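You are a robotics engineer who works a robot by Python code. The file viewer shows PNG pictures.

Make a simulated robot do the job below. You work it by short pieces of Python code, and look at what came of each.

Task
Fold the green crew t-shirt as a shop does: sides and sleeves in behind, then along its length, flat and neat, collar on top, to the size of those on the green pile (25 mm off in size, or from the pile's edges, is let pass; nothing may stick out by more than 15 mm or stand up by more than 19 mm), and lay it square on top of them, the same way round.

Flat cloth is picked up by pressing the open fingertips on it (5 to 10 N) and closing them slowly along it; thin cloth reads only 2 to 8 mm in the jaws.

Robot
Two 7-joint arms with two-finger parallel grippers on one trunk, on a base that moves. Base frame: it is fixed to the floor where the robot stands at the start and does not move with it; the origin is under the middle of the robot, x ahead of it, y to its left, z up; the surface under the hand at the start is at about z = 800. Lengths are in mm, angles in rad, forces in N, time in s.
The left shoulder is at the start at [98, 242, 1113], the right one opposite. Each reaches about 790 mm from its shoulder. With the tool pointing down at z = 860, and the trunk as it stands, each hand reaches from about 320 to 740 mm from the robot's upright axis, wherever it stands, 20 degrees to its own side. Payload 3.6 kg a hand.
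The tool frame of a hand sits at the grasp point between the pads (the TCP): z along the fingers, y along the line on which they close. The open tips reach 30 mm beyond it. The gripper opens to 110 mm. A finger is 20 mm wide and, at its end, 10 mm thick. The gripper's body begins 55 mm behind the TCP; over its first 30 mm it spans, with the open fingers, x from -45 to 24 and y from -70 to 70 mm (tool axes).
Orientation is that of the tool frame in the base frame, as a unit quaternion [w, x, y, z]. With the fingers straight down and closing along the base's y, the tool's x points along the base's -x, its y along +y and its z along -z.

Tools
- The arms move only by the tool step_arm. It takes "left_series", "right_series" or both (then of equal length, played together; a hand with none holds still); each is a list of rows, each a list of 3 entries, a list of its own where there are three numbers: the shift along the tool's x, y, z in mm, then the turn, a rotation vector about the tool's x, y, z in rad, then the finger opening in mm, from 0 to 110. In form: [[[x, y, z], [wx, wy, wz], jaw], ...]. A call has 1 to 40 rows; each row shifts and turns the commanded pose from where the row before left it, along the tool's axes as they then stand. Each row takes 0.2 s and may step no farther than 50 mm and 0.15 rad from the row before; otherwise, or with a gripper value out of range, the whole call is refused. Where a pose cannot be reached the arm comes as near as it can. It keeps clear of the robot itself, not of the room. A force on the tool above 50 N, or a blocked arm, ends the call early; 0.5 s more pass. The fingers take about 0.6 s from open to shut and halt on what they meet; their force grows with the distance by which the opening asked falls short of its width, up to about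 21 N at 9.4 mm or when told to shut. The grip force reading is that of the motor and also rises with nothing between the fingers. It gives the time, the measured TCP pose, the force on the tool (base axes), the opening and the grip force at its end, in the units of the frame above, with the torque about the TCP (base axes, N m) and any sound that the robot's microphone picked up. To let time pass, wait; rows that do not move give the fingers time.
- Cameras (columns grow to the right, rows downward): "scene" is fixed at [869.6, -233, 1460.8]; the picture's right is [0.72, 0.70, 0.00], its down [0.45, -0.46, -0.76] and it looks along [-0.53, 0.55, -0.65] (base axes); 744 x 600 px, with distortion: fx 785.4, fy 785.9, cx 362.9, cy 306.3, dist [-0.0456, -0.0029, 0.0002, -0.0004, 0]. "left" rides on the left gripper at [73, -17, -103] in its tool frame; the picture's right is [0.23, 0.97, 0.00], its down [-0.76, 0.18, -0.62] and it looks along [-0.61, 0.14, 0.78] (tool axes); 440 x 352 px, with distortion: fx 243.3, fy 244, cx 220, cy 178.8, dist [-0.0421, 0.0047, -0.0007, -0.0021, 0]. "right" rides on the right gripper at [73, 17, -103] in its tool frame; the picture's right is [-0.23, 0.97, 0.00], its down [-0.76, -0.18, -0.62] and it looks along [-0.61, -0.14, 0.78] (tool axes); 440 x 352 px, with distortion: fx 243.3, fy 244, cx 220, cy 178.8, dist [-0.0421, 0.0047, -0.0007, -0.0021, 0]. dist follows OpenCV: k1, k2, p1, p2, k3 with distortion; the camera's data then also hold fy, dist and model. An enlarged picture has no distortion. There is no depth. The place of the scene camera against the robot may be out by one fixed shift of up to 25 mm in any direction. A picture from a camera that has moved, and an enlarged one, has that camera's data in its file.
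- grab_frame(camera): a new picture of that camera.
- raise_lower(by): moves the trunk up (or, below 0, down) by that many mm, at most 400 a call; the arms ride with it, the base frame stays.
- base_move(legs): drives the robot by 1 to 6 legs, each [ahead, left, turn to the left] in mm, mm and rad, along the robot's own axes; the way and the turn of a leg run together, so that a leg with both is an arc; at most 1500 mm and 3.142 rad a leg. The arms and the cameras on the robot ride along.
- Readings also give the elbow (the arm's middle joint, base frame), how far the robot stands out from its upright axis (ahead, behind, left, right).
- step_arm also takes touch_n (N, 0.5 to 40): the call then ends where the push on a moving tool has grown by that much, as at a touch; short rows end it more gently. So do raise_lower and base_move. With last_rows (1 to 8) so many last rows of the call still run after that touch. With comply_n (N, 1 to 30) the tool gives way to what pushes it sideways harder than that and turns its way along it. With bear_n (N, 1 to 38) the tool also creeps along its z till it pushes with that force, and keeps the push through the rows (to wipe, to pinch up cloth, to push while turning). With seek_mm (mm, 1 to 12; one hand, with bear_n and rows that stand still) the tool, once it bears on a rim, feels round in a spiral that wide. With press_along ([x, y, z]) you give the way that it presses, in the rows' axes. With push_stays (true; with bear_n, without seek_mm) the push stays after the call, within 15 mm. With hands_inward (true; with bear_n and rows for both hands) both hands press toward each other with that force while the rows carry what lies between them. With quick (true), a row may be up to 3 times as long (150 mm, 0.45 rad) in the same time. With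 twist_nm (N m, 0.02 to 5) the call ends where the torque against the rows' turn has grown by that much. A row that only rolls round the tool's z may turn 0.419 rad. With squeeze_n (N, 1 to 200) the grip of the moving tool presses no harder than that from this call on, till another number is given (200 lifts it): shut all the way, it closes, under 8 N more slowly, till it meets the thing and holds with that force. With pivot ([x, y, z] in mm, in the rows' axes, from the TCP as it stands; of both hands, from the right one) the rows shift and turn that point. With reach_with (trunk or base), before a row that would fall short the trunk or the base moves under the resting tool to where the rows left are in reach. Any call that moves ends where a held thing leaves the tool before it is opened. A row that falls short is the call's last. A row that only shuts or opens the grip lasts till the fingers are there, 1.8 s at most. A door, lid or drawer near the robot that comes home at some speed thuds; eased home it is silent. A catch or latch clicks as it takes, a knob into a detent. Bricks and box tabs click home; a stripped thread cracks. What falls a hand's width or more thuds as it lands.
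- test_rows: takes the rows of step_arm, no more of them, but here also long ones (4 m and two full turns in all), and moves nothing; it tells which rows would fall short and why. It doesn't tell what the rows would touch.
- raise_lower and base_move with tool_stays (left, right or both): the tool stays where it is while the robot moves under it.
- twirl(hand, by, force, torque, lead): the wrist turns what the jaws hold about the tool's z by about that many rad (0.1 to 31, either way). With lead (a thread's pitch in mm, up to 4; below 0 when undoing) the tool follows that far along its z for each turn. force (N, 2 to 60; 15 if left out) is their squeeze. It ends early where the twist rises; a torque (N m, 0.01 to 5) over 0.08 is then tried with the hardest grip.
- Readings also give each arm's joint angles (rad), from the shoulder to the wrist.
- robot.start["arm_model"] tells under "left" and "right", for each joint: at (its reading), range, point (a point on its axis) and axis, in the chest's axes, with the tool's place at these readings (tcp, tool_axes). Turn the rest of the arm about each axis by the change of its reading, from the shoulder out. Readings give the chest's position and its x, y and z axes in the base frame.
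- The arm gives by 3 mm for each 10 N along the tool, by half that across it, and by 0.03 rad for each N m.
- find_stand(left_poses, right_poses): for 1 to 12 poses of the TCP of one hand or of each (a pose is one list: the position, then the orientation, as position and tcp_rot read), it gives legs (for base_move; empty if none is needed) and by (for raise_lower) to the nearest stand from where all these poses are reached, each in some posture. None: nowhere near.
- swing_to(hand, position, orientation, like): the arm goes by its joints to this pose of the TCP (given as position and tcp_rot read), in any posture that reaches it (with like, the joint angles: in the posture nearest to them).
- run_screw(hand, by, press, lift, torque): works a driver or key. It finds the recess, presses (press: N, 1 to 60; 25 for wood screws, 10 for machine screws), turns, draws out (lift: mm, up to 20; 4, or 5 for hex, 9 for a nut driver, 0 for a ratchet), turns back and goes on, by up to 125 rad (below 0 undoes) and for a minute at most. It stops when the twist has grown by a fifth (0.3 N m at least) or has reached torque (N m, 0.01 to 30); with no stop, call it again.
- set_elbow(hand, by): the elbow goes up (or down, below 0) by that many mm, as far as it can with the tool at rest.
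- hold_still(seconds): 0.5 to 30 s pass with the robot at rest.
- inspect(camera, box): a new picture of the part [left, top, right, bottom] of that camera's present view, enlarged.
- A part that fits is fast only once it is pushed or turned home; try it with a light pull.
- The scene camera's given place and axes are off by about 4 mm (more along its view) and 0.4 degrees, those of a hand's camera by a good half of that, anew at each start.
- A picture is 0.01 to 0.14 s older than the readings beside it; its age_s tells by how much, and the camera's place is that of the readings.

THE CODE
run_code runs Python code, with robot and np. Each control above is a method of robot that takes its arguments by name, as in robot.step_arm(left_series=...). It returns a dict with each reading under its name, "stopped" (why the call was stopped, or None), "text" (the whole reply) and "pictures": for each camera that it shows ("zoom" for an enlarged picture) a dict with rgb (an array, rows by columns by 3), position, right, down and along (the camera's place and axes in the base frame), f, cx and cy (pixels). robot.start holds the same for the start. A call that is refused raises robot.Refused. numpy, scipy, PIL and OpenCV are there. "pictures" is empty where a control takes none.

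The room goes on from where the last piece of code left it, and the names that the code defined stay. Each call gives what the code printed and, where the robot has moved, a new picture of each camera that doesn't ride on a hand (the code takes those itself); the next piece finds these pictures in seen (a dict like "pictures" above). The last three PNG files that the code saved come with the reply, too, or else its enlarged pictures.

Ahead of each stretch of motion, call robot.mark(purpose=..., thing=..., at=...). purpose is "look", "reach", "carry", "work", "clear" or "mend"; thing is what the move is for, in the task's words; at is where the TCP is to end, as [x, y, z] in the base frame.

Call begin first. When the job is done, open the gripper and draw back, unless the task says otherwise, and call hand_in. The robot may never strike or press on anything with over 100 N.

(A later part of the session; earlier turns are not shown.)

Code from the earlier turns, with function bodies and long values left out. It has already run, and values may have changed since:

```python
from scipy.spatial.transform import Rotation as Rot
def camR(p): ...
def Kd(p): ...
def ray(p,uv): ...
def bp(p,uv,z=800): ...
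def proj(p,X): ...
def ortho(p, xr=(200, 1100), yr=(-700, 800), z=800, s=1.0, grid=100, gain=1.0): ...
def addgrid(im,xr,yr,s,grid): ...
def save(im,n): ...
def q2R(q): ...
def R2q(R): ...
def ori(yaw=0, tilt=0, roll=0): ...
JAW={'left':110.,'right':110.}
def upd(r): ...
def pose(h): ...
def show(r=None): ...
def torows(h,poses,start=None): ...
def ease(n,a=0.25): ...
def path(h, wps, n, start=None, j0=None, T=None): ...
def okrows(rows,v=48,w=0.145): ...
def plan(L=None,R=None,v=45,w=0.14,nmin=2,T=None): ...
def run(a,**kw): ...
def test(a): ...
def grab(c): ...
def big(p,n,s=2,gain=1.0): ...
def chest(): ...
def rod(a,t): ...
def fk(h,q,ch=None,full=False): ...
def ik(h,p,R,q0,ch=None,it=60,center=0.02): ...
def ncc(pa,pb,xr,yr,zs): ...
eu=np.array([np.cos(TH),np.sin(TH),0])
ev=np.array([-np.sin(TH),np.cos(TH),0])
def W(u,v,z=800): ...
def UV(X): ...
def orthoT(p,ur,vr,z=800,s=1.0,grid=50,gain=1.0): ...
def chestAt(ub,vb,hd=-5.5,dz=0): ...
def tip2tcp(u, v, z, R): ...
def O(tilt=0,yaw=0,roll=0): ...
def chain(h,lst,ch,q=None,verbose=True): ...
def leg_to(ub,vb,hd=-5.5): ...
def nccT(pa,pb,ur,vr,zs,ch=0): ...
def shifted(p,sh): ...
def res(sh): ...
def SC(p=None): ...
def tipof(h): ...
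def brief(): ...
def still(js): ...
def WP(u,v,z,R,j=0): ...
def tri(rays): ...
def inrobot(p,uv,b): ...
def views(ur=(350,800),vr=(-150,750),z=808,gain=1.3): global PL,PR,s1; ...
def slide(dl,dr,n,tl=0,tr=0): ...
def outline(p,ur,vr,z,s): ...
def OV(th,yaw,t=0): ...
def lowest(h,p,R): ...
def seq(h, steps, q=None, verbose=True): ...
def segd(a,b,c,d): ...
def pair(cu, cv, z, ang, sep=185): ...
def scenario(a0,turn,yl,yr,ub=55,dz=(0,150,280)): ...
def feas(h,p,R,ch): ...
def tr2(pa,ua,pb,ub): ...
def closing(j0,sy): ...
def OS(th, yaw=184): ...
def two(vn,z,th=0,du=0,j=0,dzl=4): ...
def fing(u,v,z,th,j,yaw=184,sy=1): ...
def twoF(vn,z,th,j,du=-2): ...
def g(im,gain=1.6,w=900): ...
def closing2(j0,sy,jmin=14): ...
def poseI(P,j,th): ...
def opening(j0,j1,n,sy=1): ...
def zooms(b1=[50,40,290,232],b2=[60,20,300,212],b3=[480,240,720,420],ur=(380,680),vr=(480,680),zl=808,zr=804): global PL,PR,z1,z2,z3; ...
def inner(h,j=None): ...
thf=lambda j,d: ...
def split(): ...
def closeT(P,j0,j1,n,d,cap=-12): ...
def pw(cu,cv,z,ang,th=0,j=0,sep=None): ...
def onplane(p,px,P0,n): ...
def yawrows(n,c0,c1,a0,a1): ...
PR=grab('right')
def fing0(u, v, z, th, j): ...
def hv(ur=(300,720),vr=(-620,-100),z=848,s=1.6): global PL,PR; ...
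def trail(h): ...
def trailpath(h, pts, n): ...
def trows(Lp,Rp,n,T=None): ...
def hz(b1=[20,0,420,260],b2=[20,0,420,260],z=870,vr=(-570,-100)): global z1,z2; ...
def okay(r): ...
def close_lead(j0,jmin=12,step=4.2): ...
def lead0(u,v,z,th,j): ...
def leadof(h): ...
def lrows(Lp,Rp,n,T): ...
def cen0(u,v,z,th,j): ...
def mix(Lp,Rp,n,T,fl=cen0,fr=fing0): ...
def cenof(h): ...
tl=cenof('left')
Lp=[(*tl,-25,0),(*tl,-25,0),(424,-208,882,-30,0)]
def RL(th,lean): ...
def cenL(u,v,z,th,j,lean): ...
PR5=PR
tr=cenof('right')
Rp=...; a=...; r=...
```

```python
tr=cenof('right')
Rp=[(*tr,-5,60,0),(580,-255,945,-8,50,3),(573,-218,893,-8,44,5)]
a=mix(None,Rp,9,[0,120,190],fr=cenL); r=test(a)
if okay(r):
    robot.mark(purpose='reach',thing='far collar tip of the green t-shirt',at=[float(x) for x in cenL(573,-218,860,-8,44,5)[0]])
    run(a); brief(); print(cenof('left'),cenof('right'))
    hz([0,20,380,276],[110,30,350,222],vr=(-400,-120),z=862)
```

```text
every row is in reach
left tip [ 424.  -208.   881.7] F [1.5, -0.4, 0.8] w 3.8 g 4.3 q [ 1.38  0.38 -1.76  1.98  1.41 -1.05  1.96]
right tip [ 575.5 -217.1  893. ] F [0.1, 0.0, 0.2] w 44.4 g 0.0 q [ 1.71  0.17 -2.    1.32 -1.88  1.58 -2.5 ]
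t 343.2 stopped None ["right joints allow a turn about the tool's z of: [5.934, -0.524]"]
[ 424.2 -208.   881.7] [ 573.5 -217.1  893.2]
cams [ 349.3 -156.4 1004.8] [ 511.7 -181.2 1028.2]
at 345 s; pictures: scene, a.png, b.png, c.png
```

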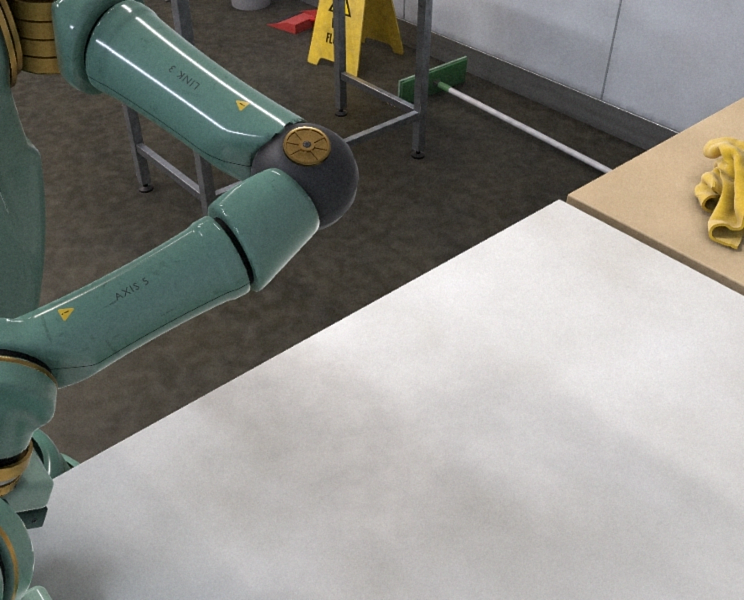

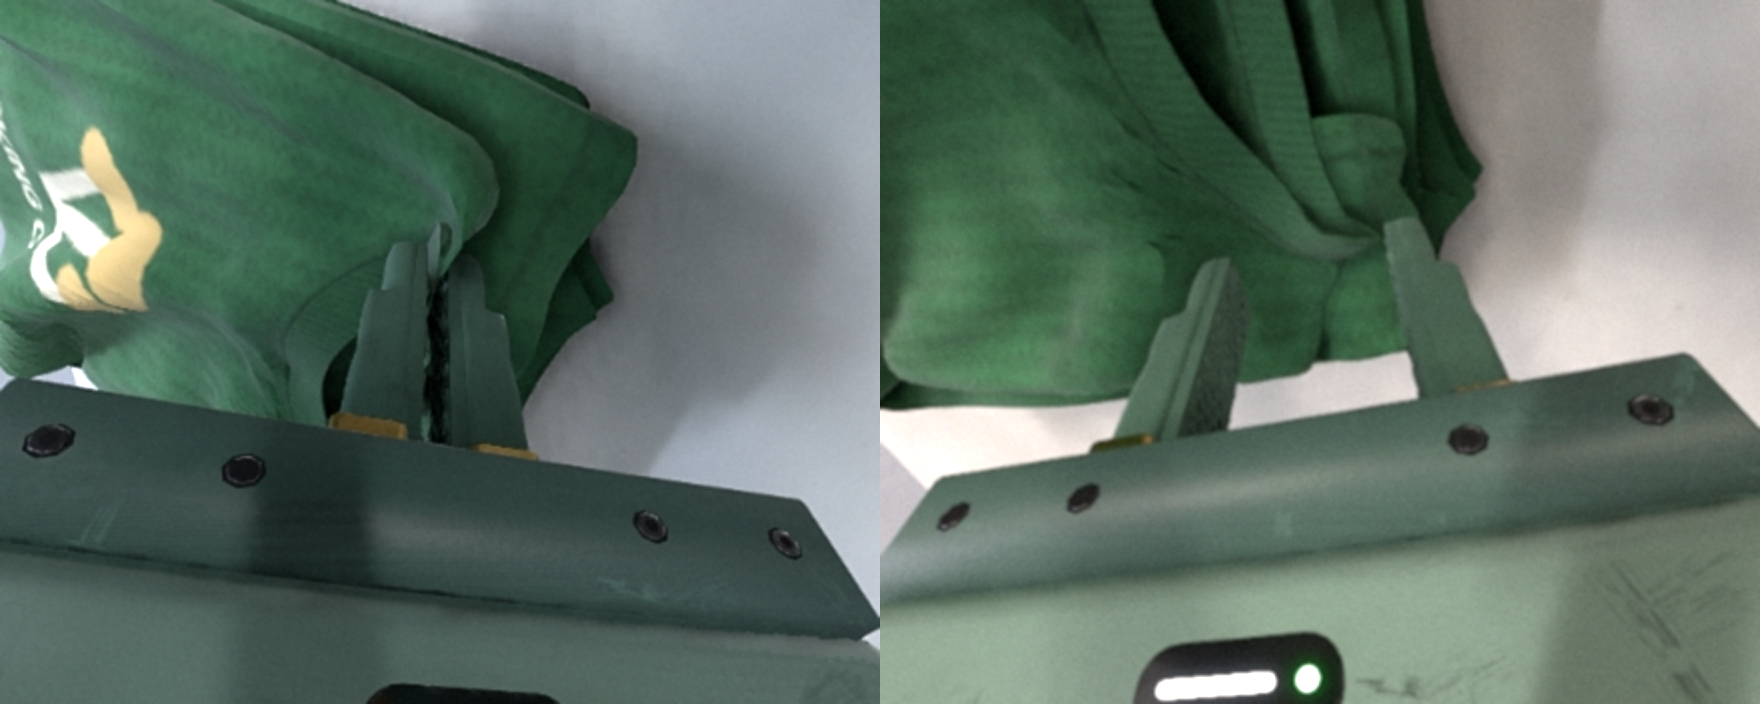

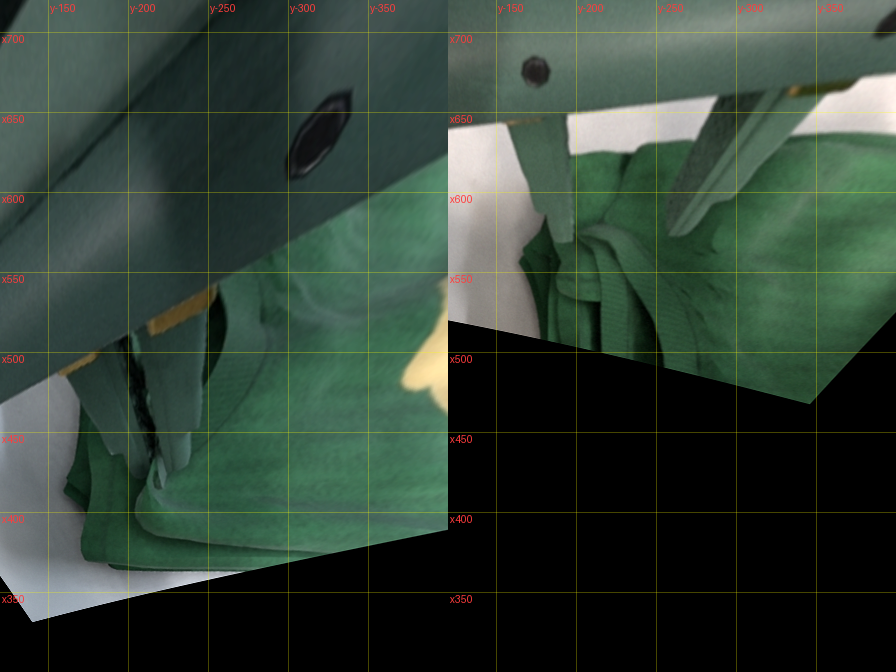

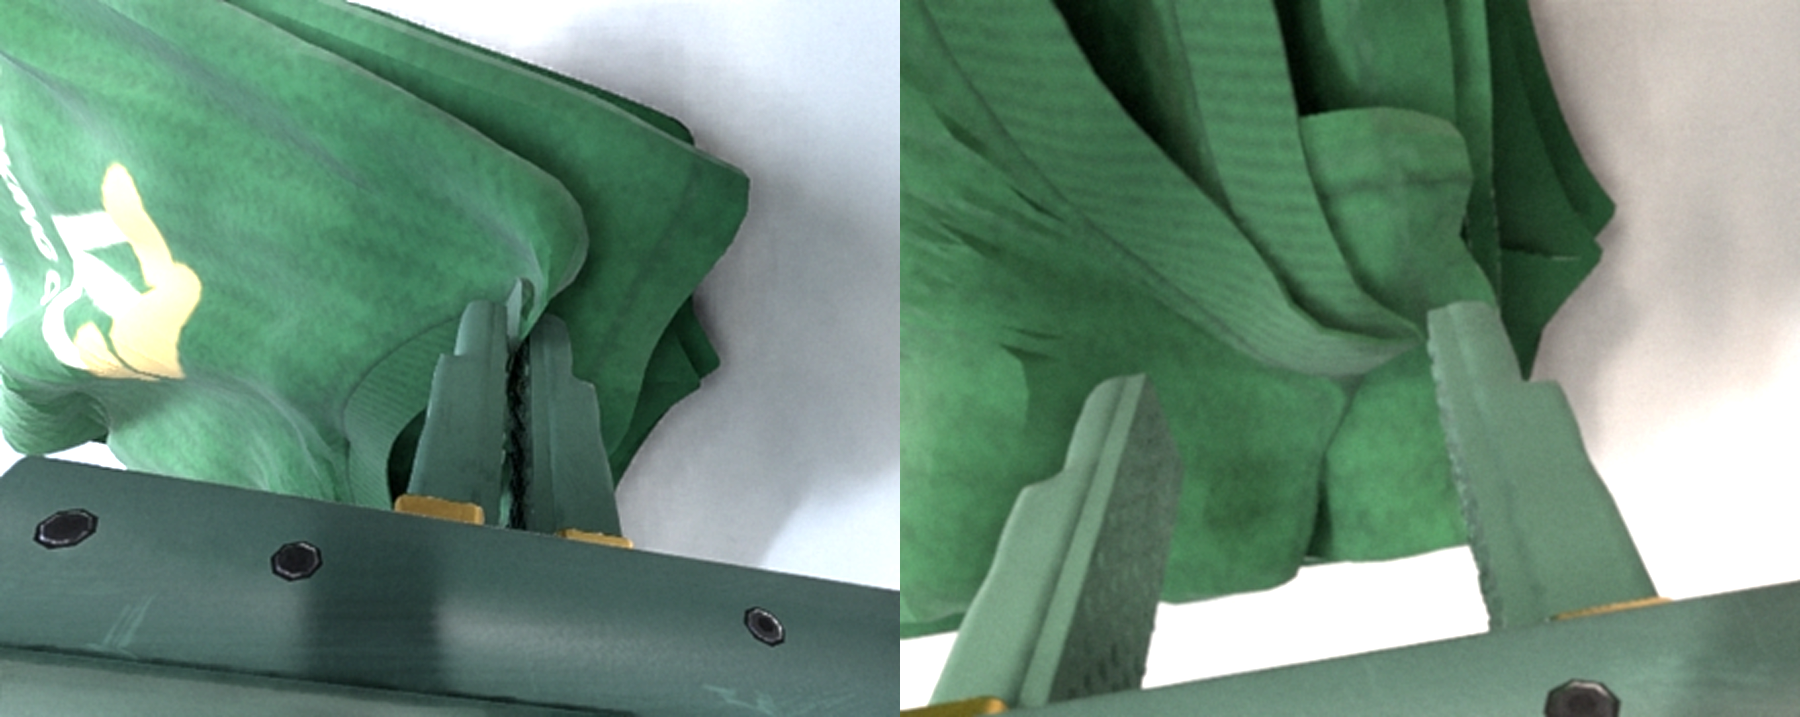

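```python
for nm,a_,b_ in [('far tip',(1657,38),(1383,239)),('far band/seam',(1608,65),(1340,262)),('shoulder corner',(1567,163),(1311,371))]:
    print(nm,tr2(PR5,((a_[0]-880)/2,a_[1]/2),PR,((b_[0]-880)/2,b_[1]/2)))
print(trail('right'),leadof('right'))
save(np.hstack([orthoT(PR5,(520,650),(-290,-150),858,5.5,10,1.6),orthoT(PR,(520,650),(-290,-150),858,5.5,10,1.6)]),'b.png')
```

```text
far tip (array([ 574.4, -198.6,  862.8]), 0.7)
far band/seam (array([ 583.2, -216.8,  856.5]), 0.7)
shoulder corner (array([ 624. , -236.2,  868. ]), 1.3)
[ 573.8 -244.   896.9] [ 573.3 -190.2  889.5]
at 345 s; pictures: b.png
```

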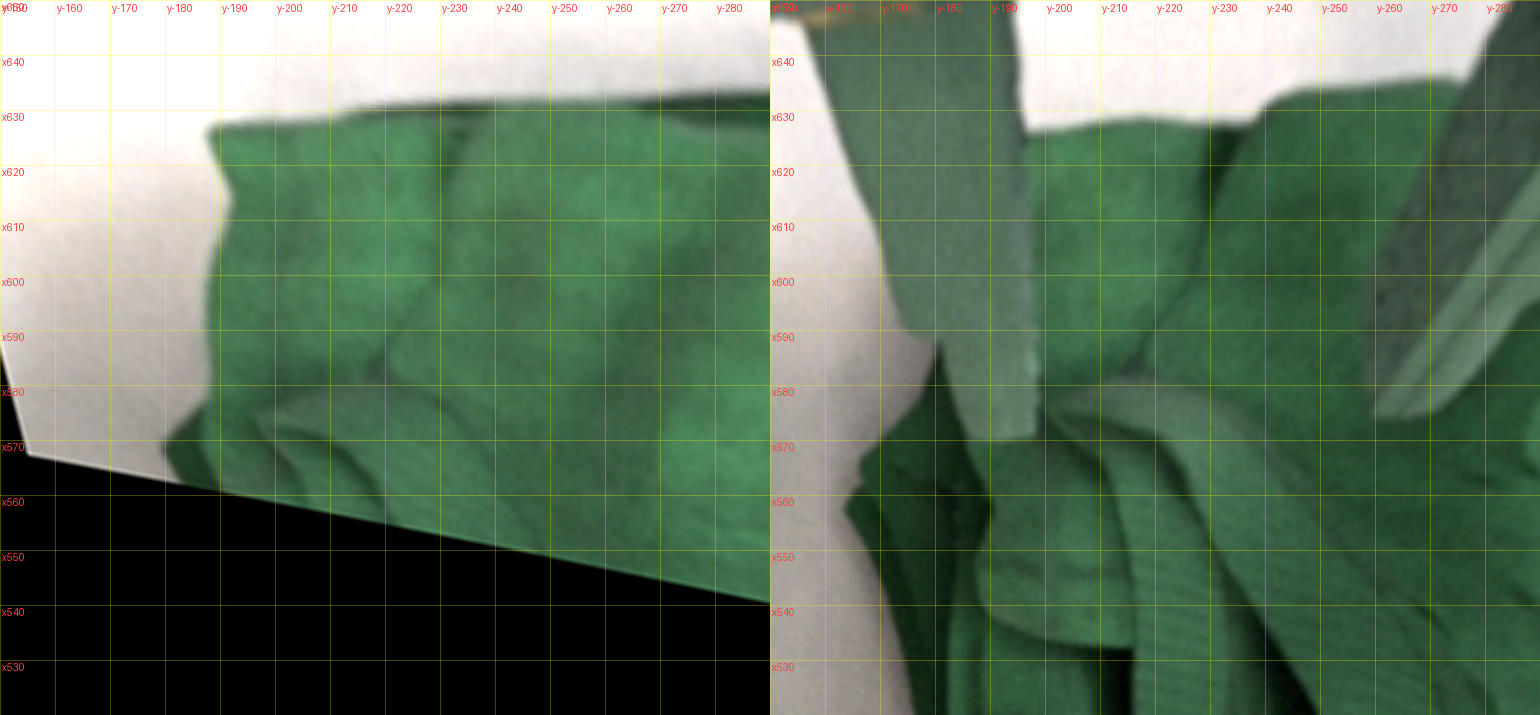

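```python
tr=cenof('right')
Rp=[(*tr,-8,44,5),(577,-213,872,-2,38,4),(577,-213,854,2,38,4)]
a=mix(None,Rp,7,[0,25,50],fr=cenL)
a['right_series']+=[[[0,-2.5,0],[0,0,0],float(j)] for j in (33,28,23,18,13)]+[[[0,-3,0],[0,0,0],0.0]]+still([0,0])
r=test(a)
if okay(r):
    run(a); brief(); print(cenof('left'),cenof('right'))
    hz([0,20,380,276],[110,30,350,222],vr=(-400,-120),z=858)
```

```text
every row is in reach
left tip [ 423.9 -208.   881.7] F [1.4, -0.2, 0.9] w 3.8 g 4.3 q [ 1.38  0.38 -1.76  1.98  1.41 -1.05  1.96]
right tip [ 578.6 -228.8  854. ] F [0.6, -0.2, 0.8] w 2.2 g 21.4 q [ 1.6   0.31 -1.94  1.36 -1.88  1.39 -2.49]
t 351.3 stopped None ["right joints allow a turn about the tool's z of: [5.934, -0.524]"]
[ 424.1 -208.   881.7] [ 576.9 -228.8  854.1]
cams [ 349.3 -156.4 1004.8] [ 514.  -215.9  993. ]
at 353 s; pictures: scene, a.png, b.png, c.png
```

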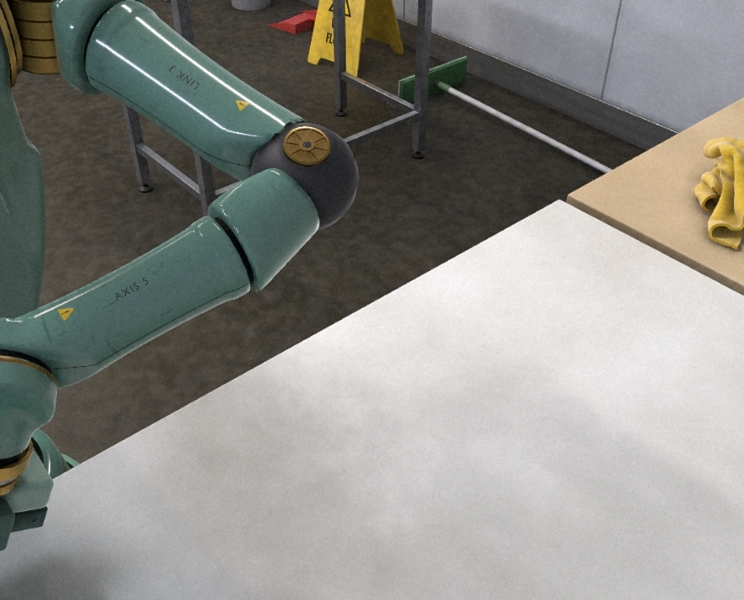

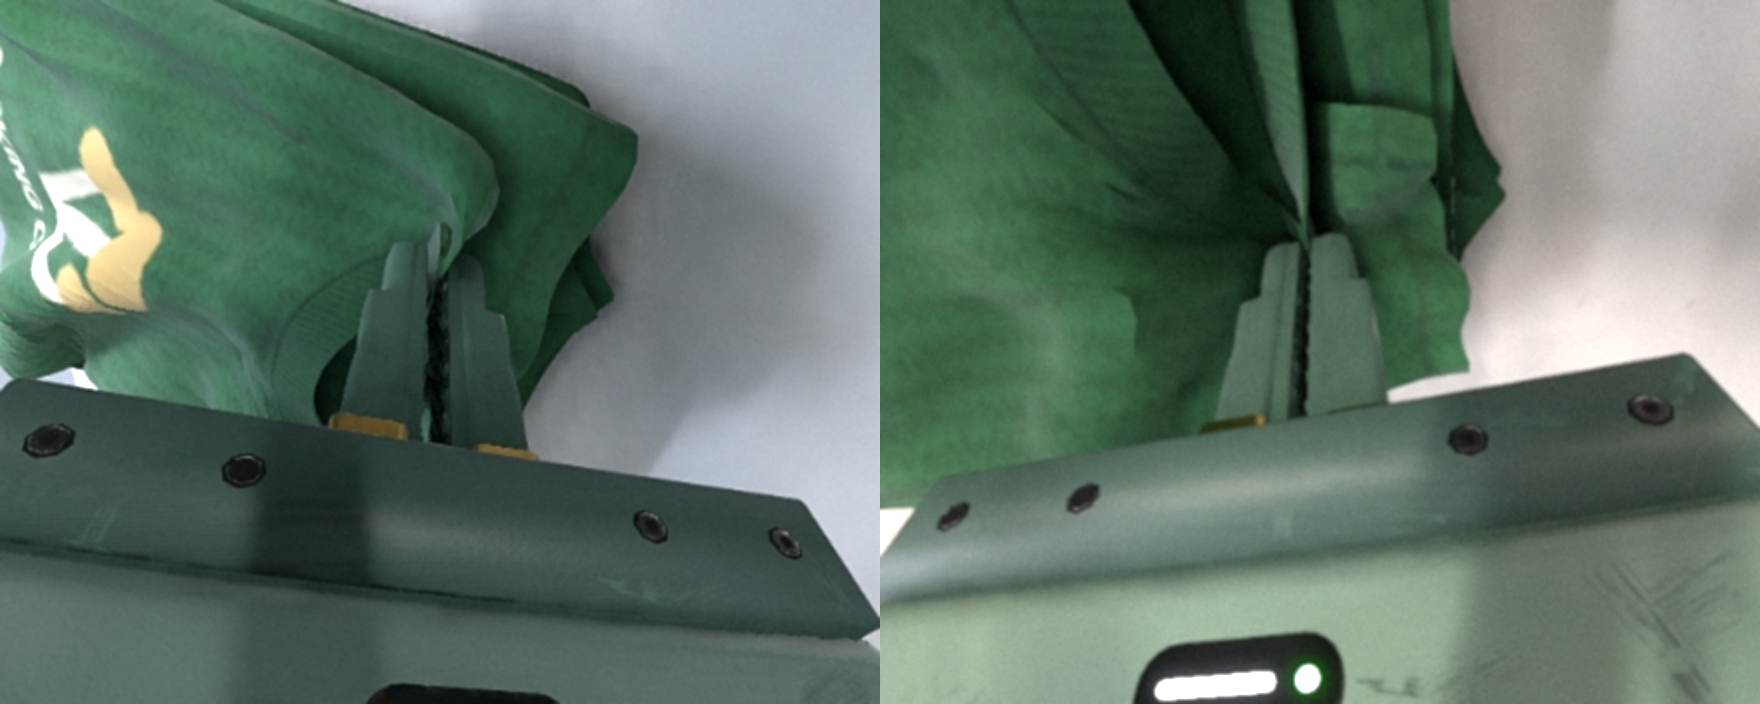

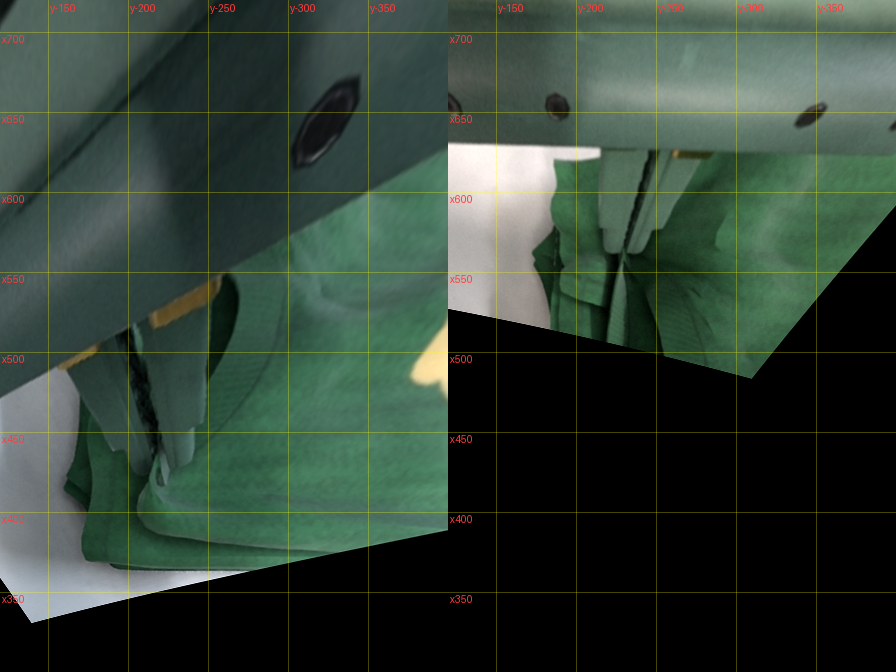

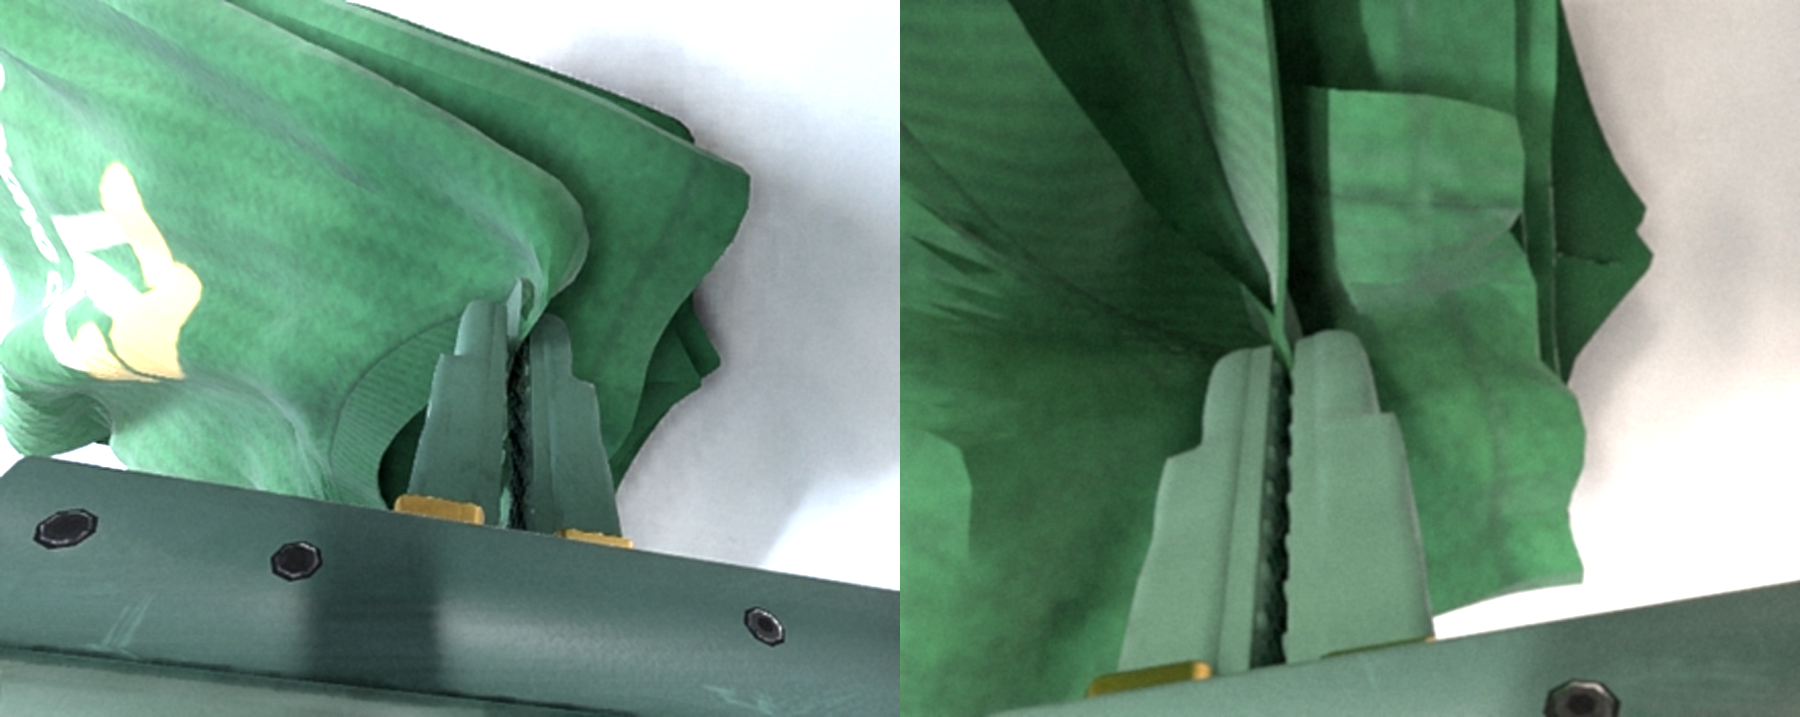

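```python
tl=cenof('left'); tr=cenof('right'); print(tl,tr)
Lp=[(*tl,-30,0),(422,-211,900,-30,0),(418,-210,922,-30,0)]
Rp=[(*tr,2,0,4),(576,-222,888,-14,0,4),(574,-208,917,-28,0,4)]
a=mix(Lp,Rp,10,[0,50,100],fr=cenL); r=test(a)
if okay(r):
    robot.mark(purpose='work',thing='lay the collar half of the green t-shirt flat and even with the hem',at=[float(x) for x in cen0(417,-178,875,-35,0)[0]])
    run(a); brief(); print(cenof('left'),cenof('right'))
    hz([0,0,400,280],[0,0,400,280],vr=(-560,-120),z=860)
```

```text
[ 424.1 -208.   881.7] [ 576.9 -228.8  854.1]
every row is in reach
left tip [ 418.3 -209.5  921.8] F [1.8, -0.2, 0.4] w 3.6 g 3.8 q [ 1.47  0.39 -1.73  2.05  1.52 -1.09  2.  ]
right tip [ 575.4 -208.   916.7] F [-0.2, 0.0, 0.5] w 2.2 g 20.5 q [ 1.79 -0.14 -2.2   1.08 -1.9   1.87 -2.62]
t 357.5 stopped None ["left joints allow a turn about the tool's z of: [5.061, -0.873]", "right joints allow a turn about the tool's z of: [5.934, -0.349]"]
[ 418.1 -209.5  921.8] [ 573.8 -208.   916.8]
cams [ 345.6 -158.2 1046.1] [ 508.9 -129.6 1031.2]
at 359 s; pictures: scene, a.png, b.png, c.png
```

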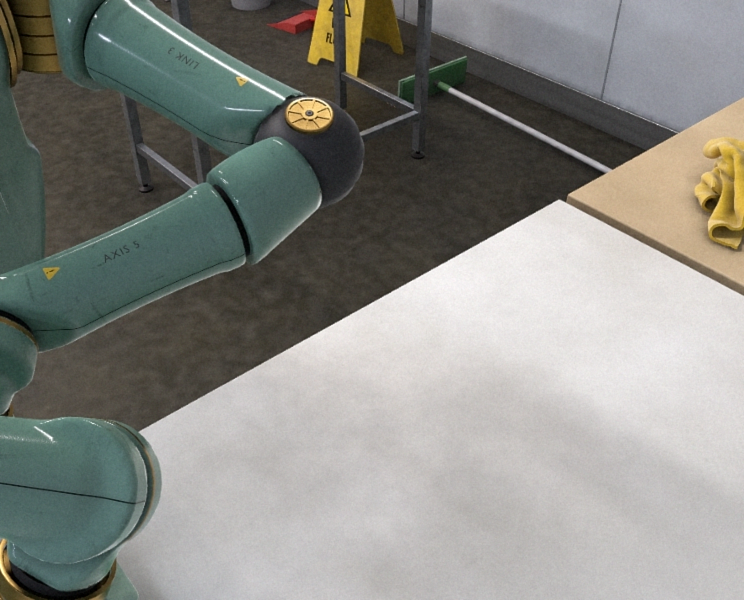

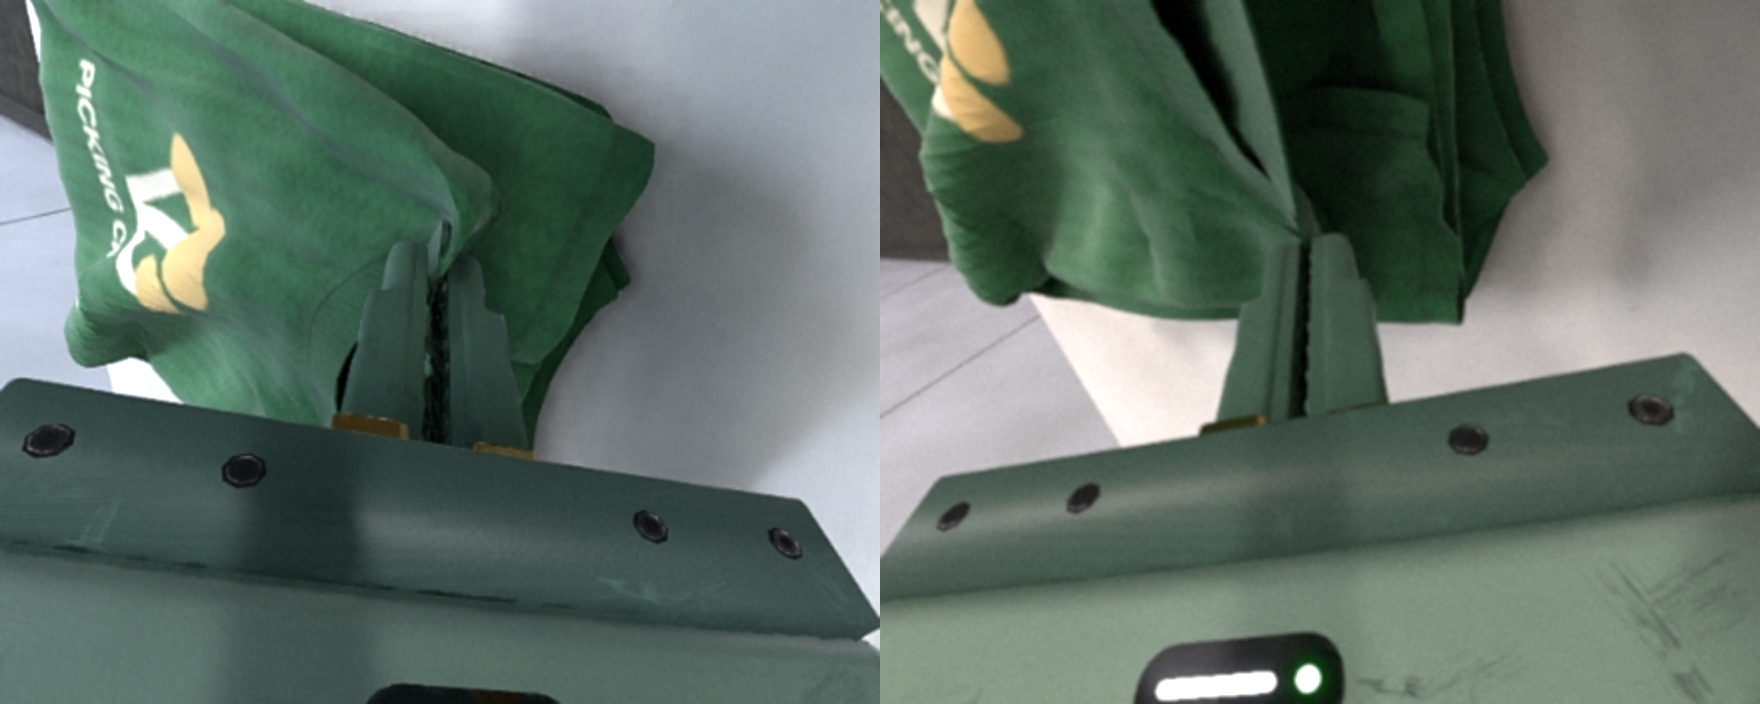

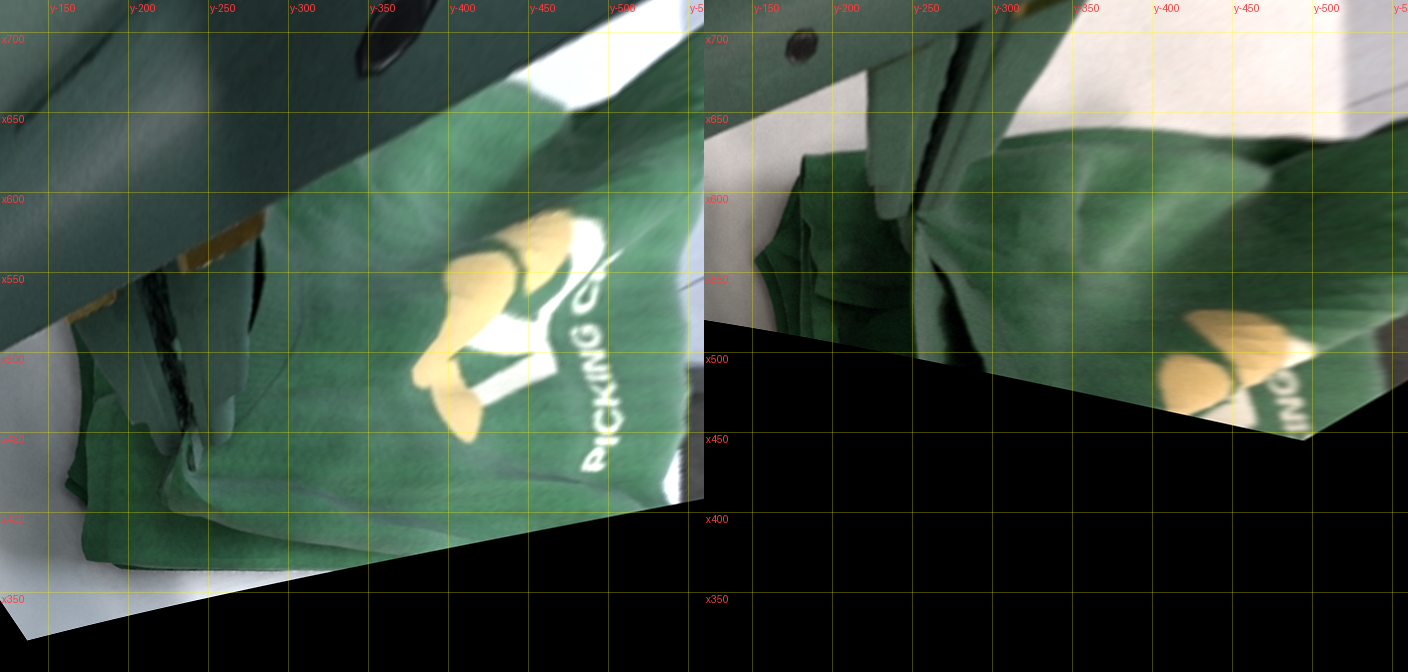

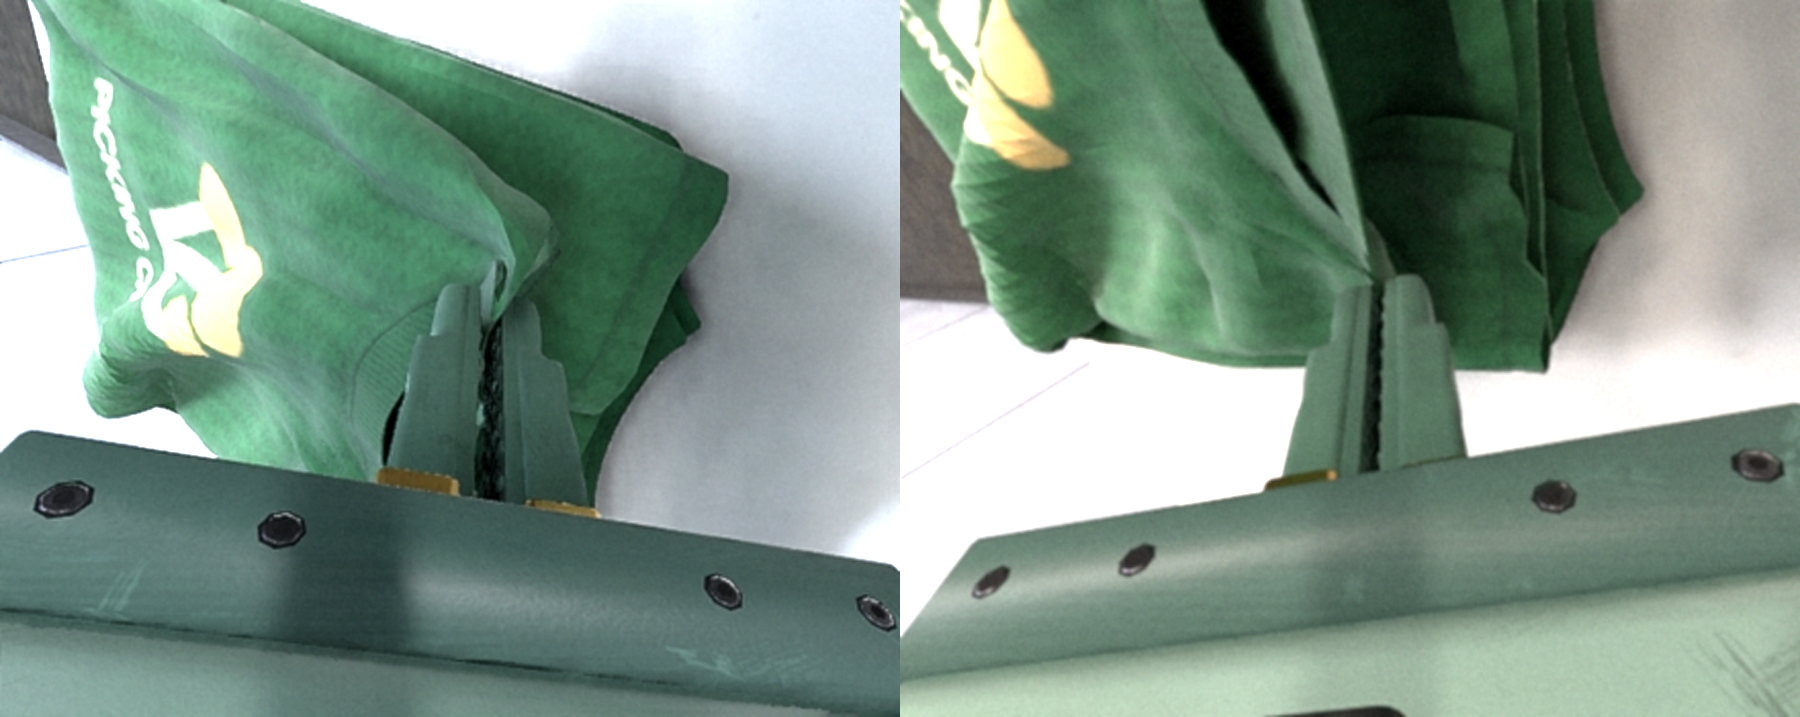

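```python
tl=cenof('left'); tr=cenof('right')
Lp=[(*tl,-30,0),(417,-199,920,-30,0)]
Rp=[(*tr,-28,0,4),(575,-183,915,-28,0,4)]
a=mix(Lp,Rp,7,[0,100],fr=cenL); r=test(a)
if okay(r):
    run(a); brief(); print(cenof('left'),cenof('right'))
    hz([0,0,400,280],[0,0,400,280],vr=(-600,-120),z=860)
```

```text
every row is in reach
left tip [ 416.9 -199.6  920.6] F [1.4, 0.2, 0.6] w 3.6 g 4.1 q [ 1.46  0.42 -1.73  2.08  1.5  -1.09  1.99]
right tip [ 576.5 -182.8  914.9] F [-0.2, -0.4, 0.7] w 2.2 g 21.2 q [ 1.76 -0.22 -2.21  0.96 -1.88  1.89 -2.67]
t 360.2 stopped None ["left joints allow a turn about the tool's z of: [5.061, -0.873]", "right joints allow a turn about the tool's z of: [5.934, -0.349]"]
[ 416.9 -199.6  920.6] [ 574.9 -182.8  915. ]
cams [ 343.4 -146.6 1043.6] [ 509.3 -105.4 1029.6]
at 362 s; pictures: scene, a.png, b.png, c.png
```

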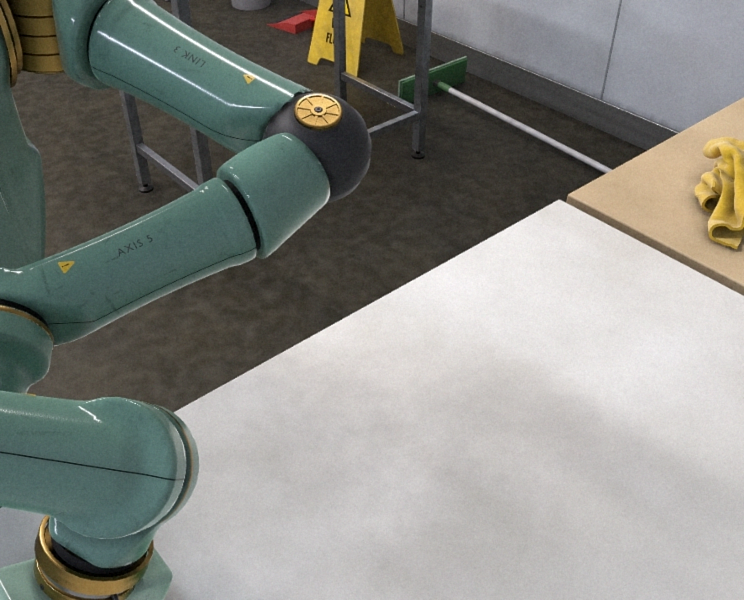

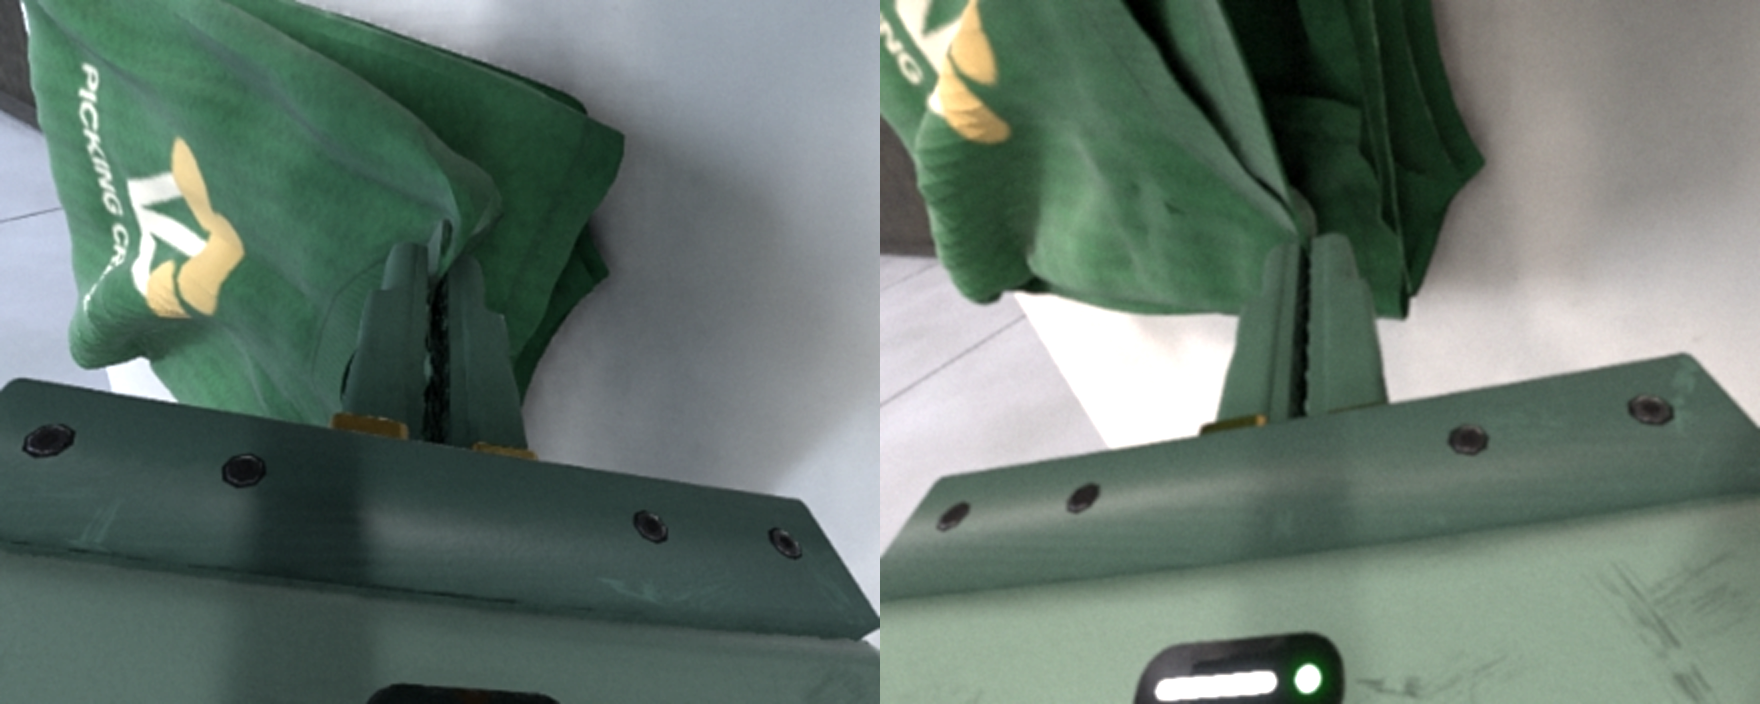

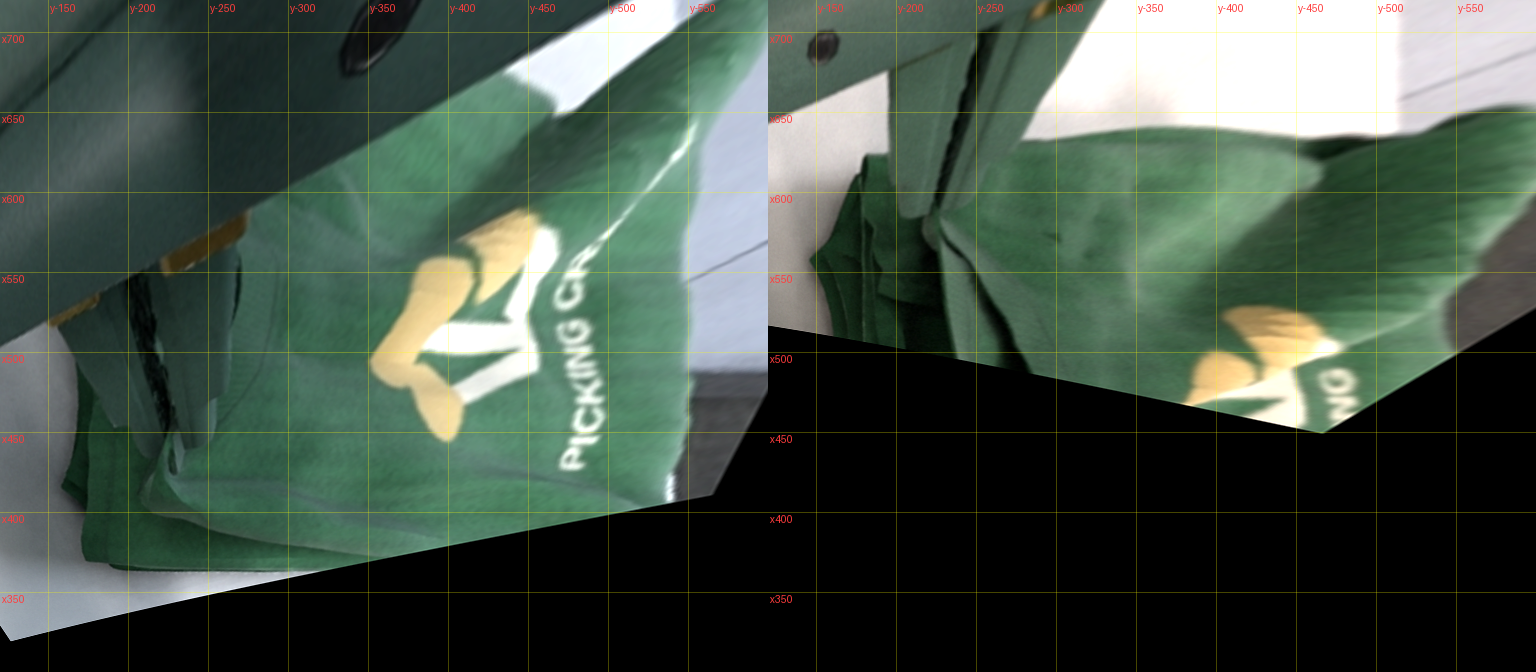

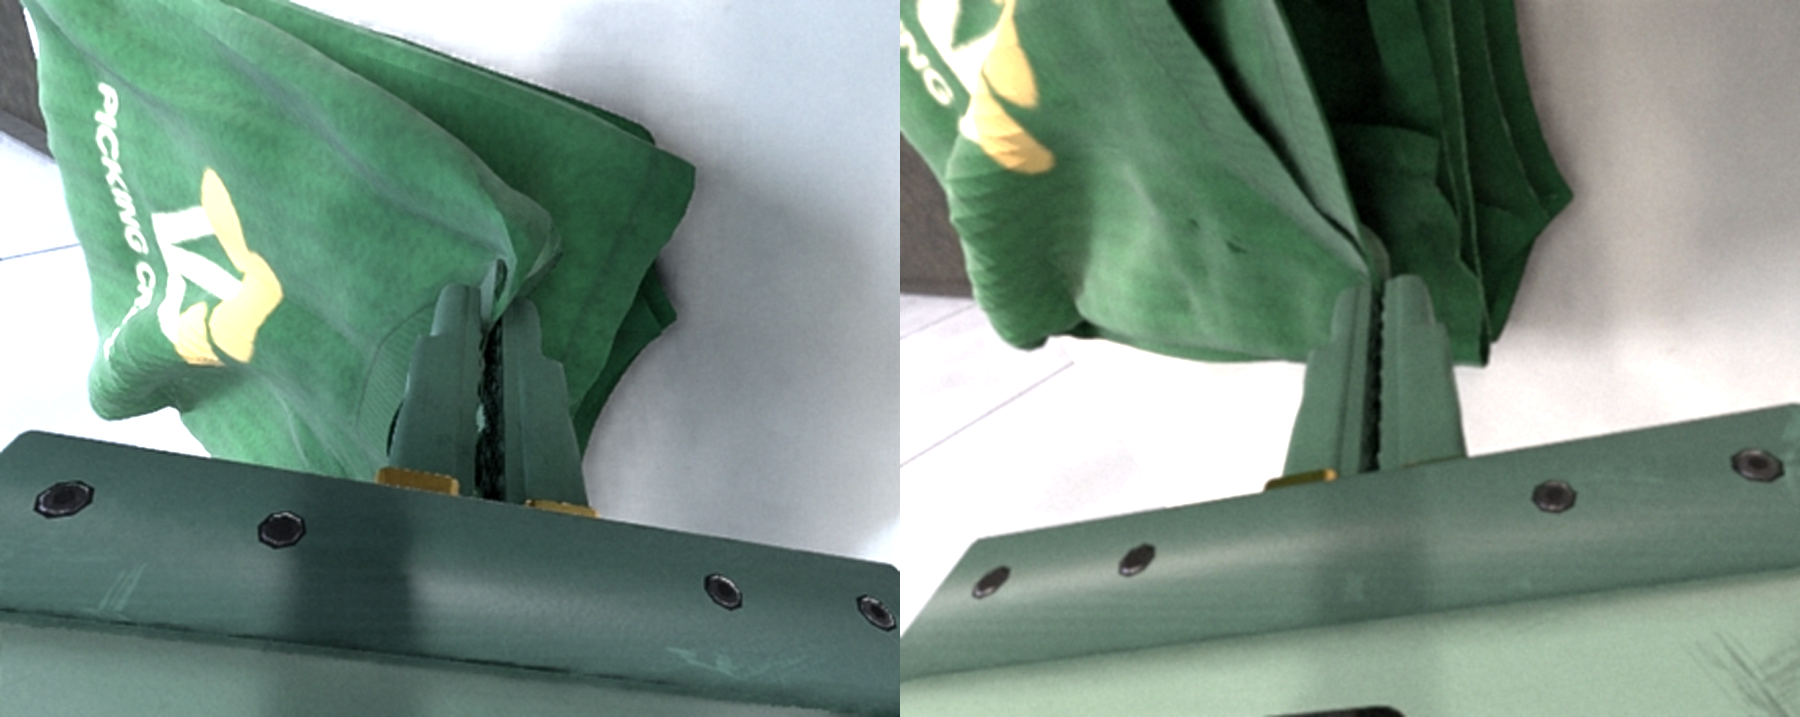

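```python
print(cenof('left'),cenof('right'),JAW)
```

```text
[ 416.9 -199.6  920.6] [ 574.9 -182.8  915. ] {'left': 0.0, 'right': 0.0}
at 362 s; pictures: none, as the robot has not moved
```

```python
hz([0,0,440,352],[0,0,440,352],z=870,vr=(-570,-100))
save(seen['scene']['rgb'],'d.png') if 'scene' in seen else None
```

```text
cams [ 343.4 -146.8 1043.7] [ 509.4 -105.5 1029.7]
at 362 s; pictures: b.png, c.png, d.png
```

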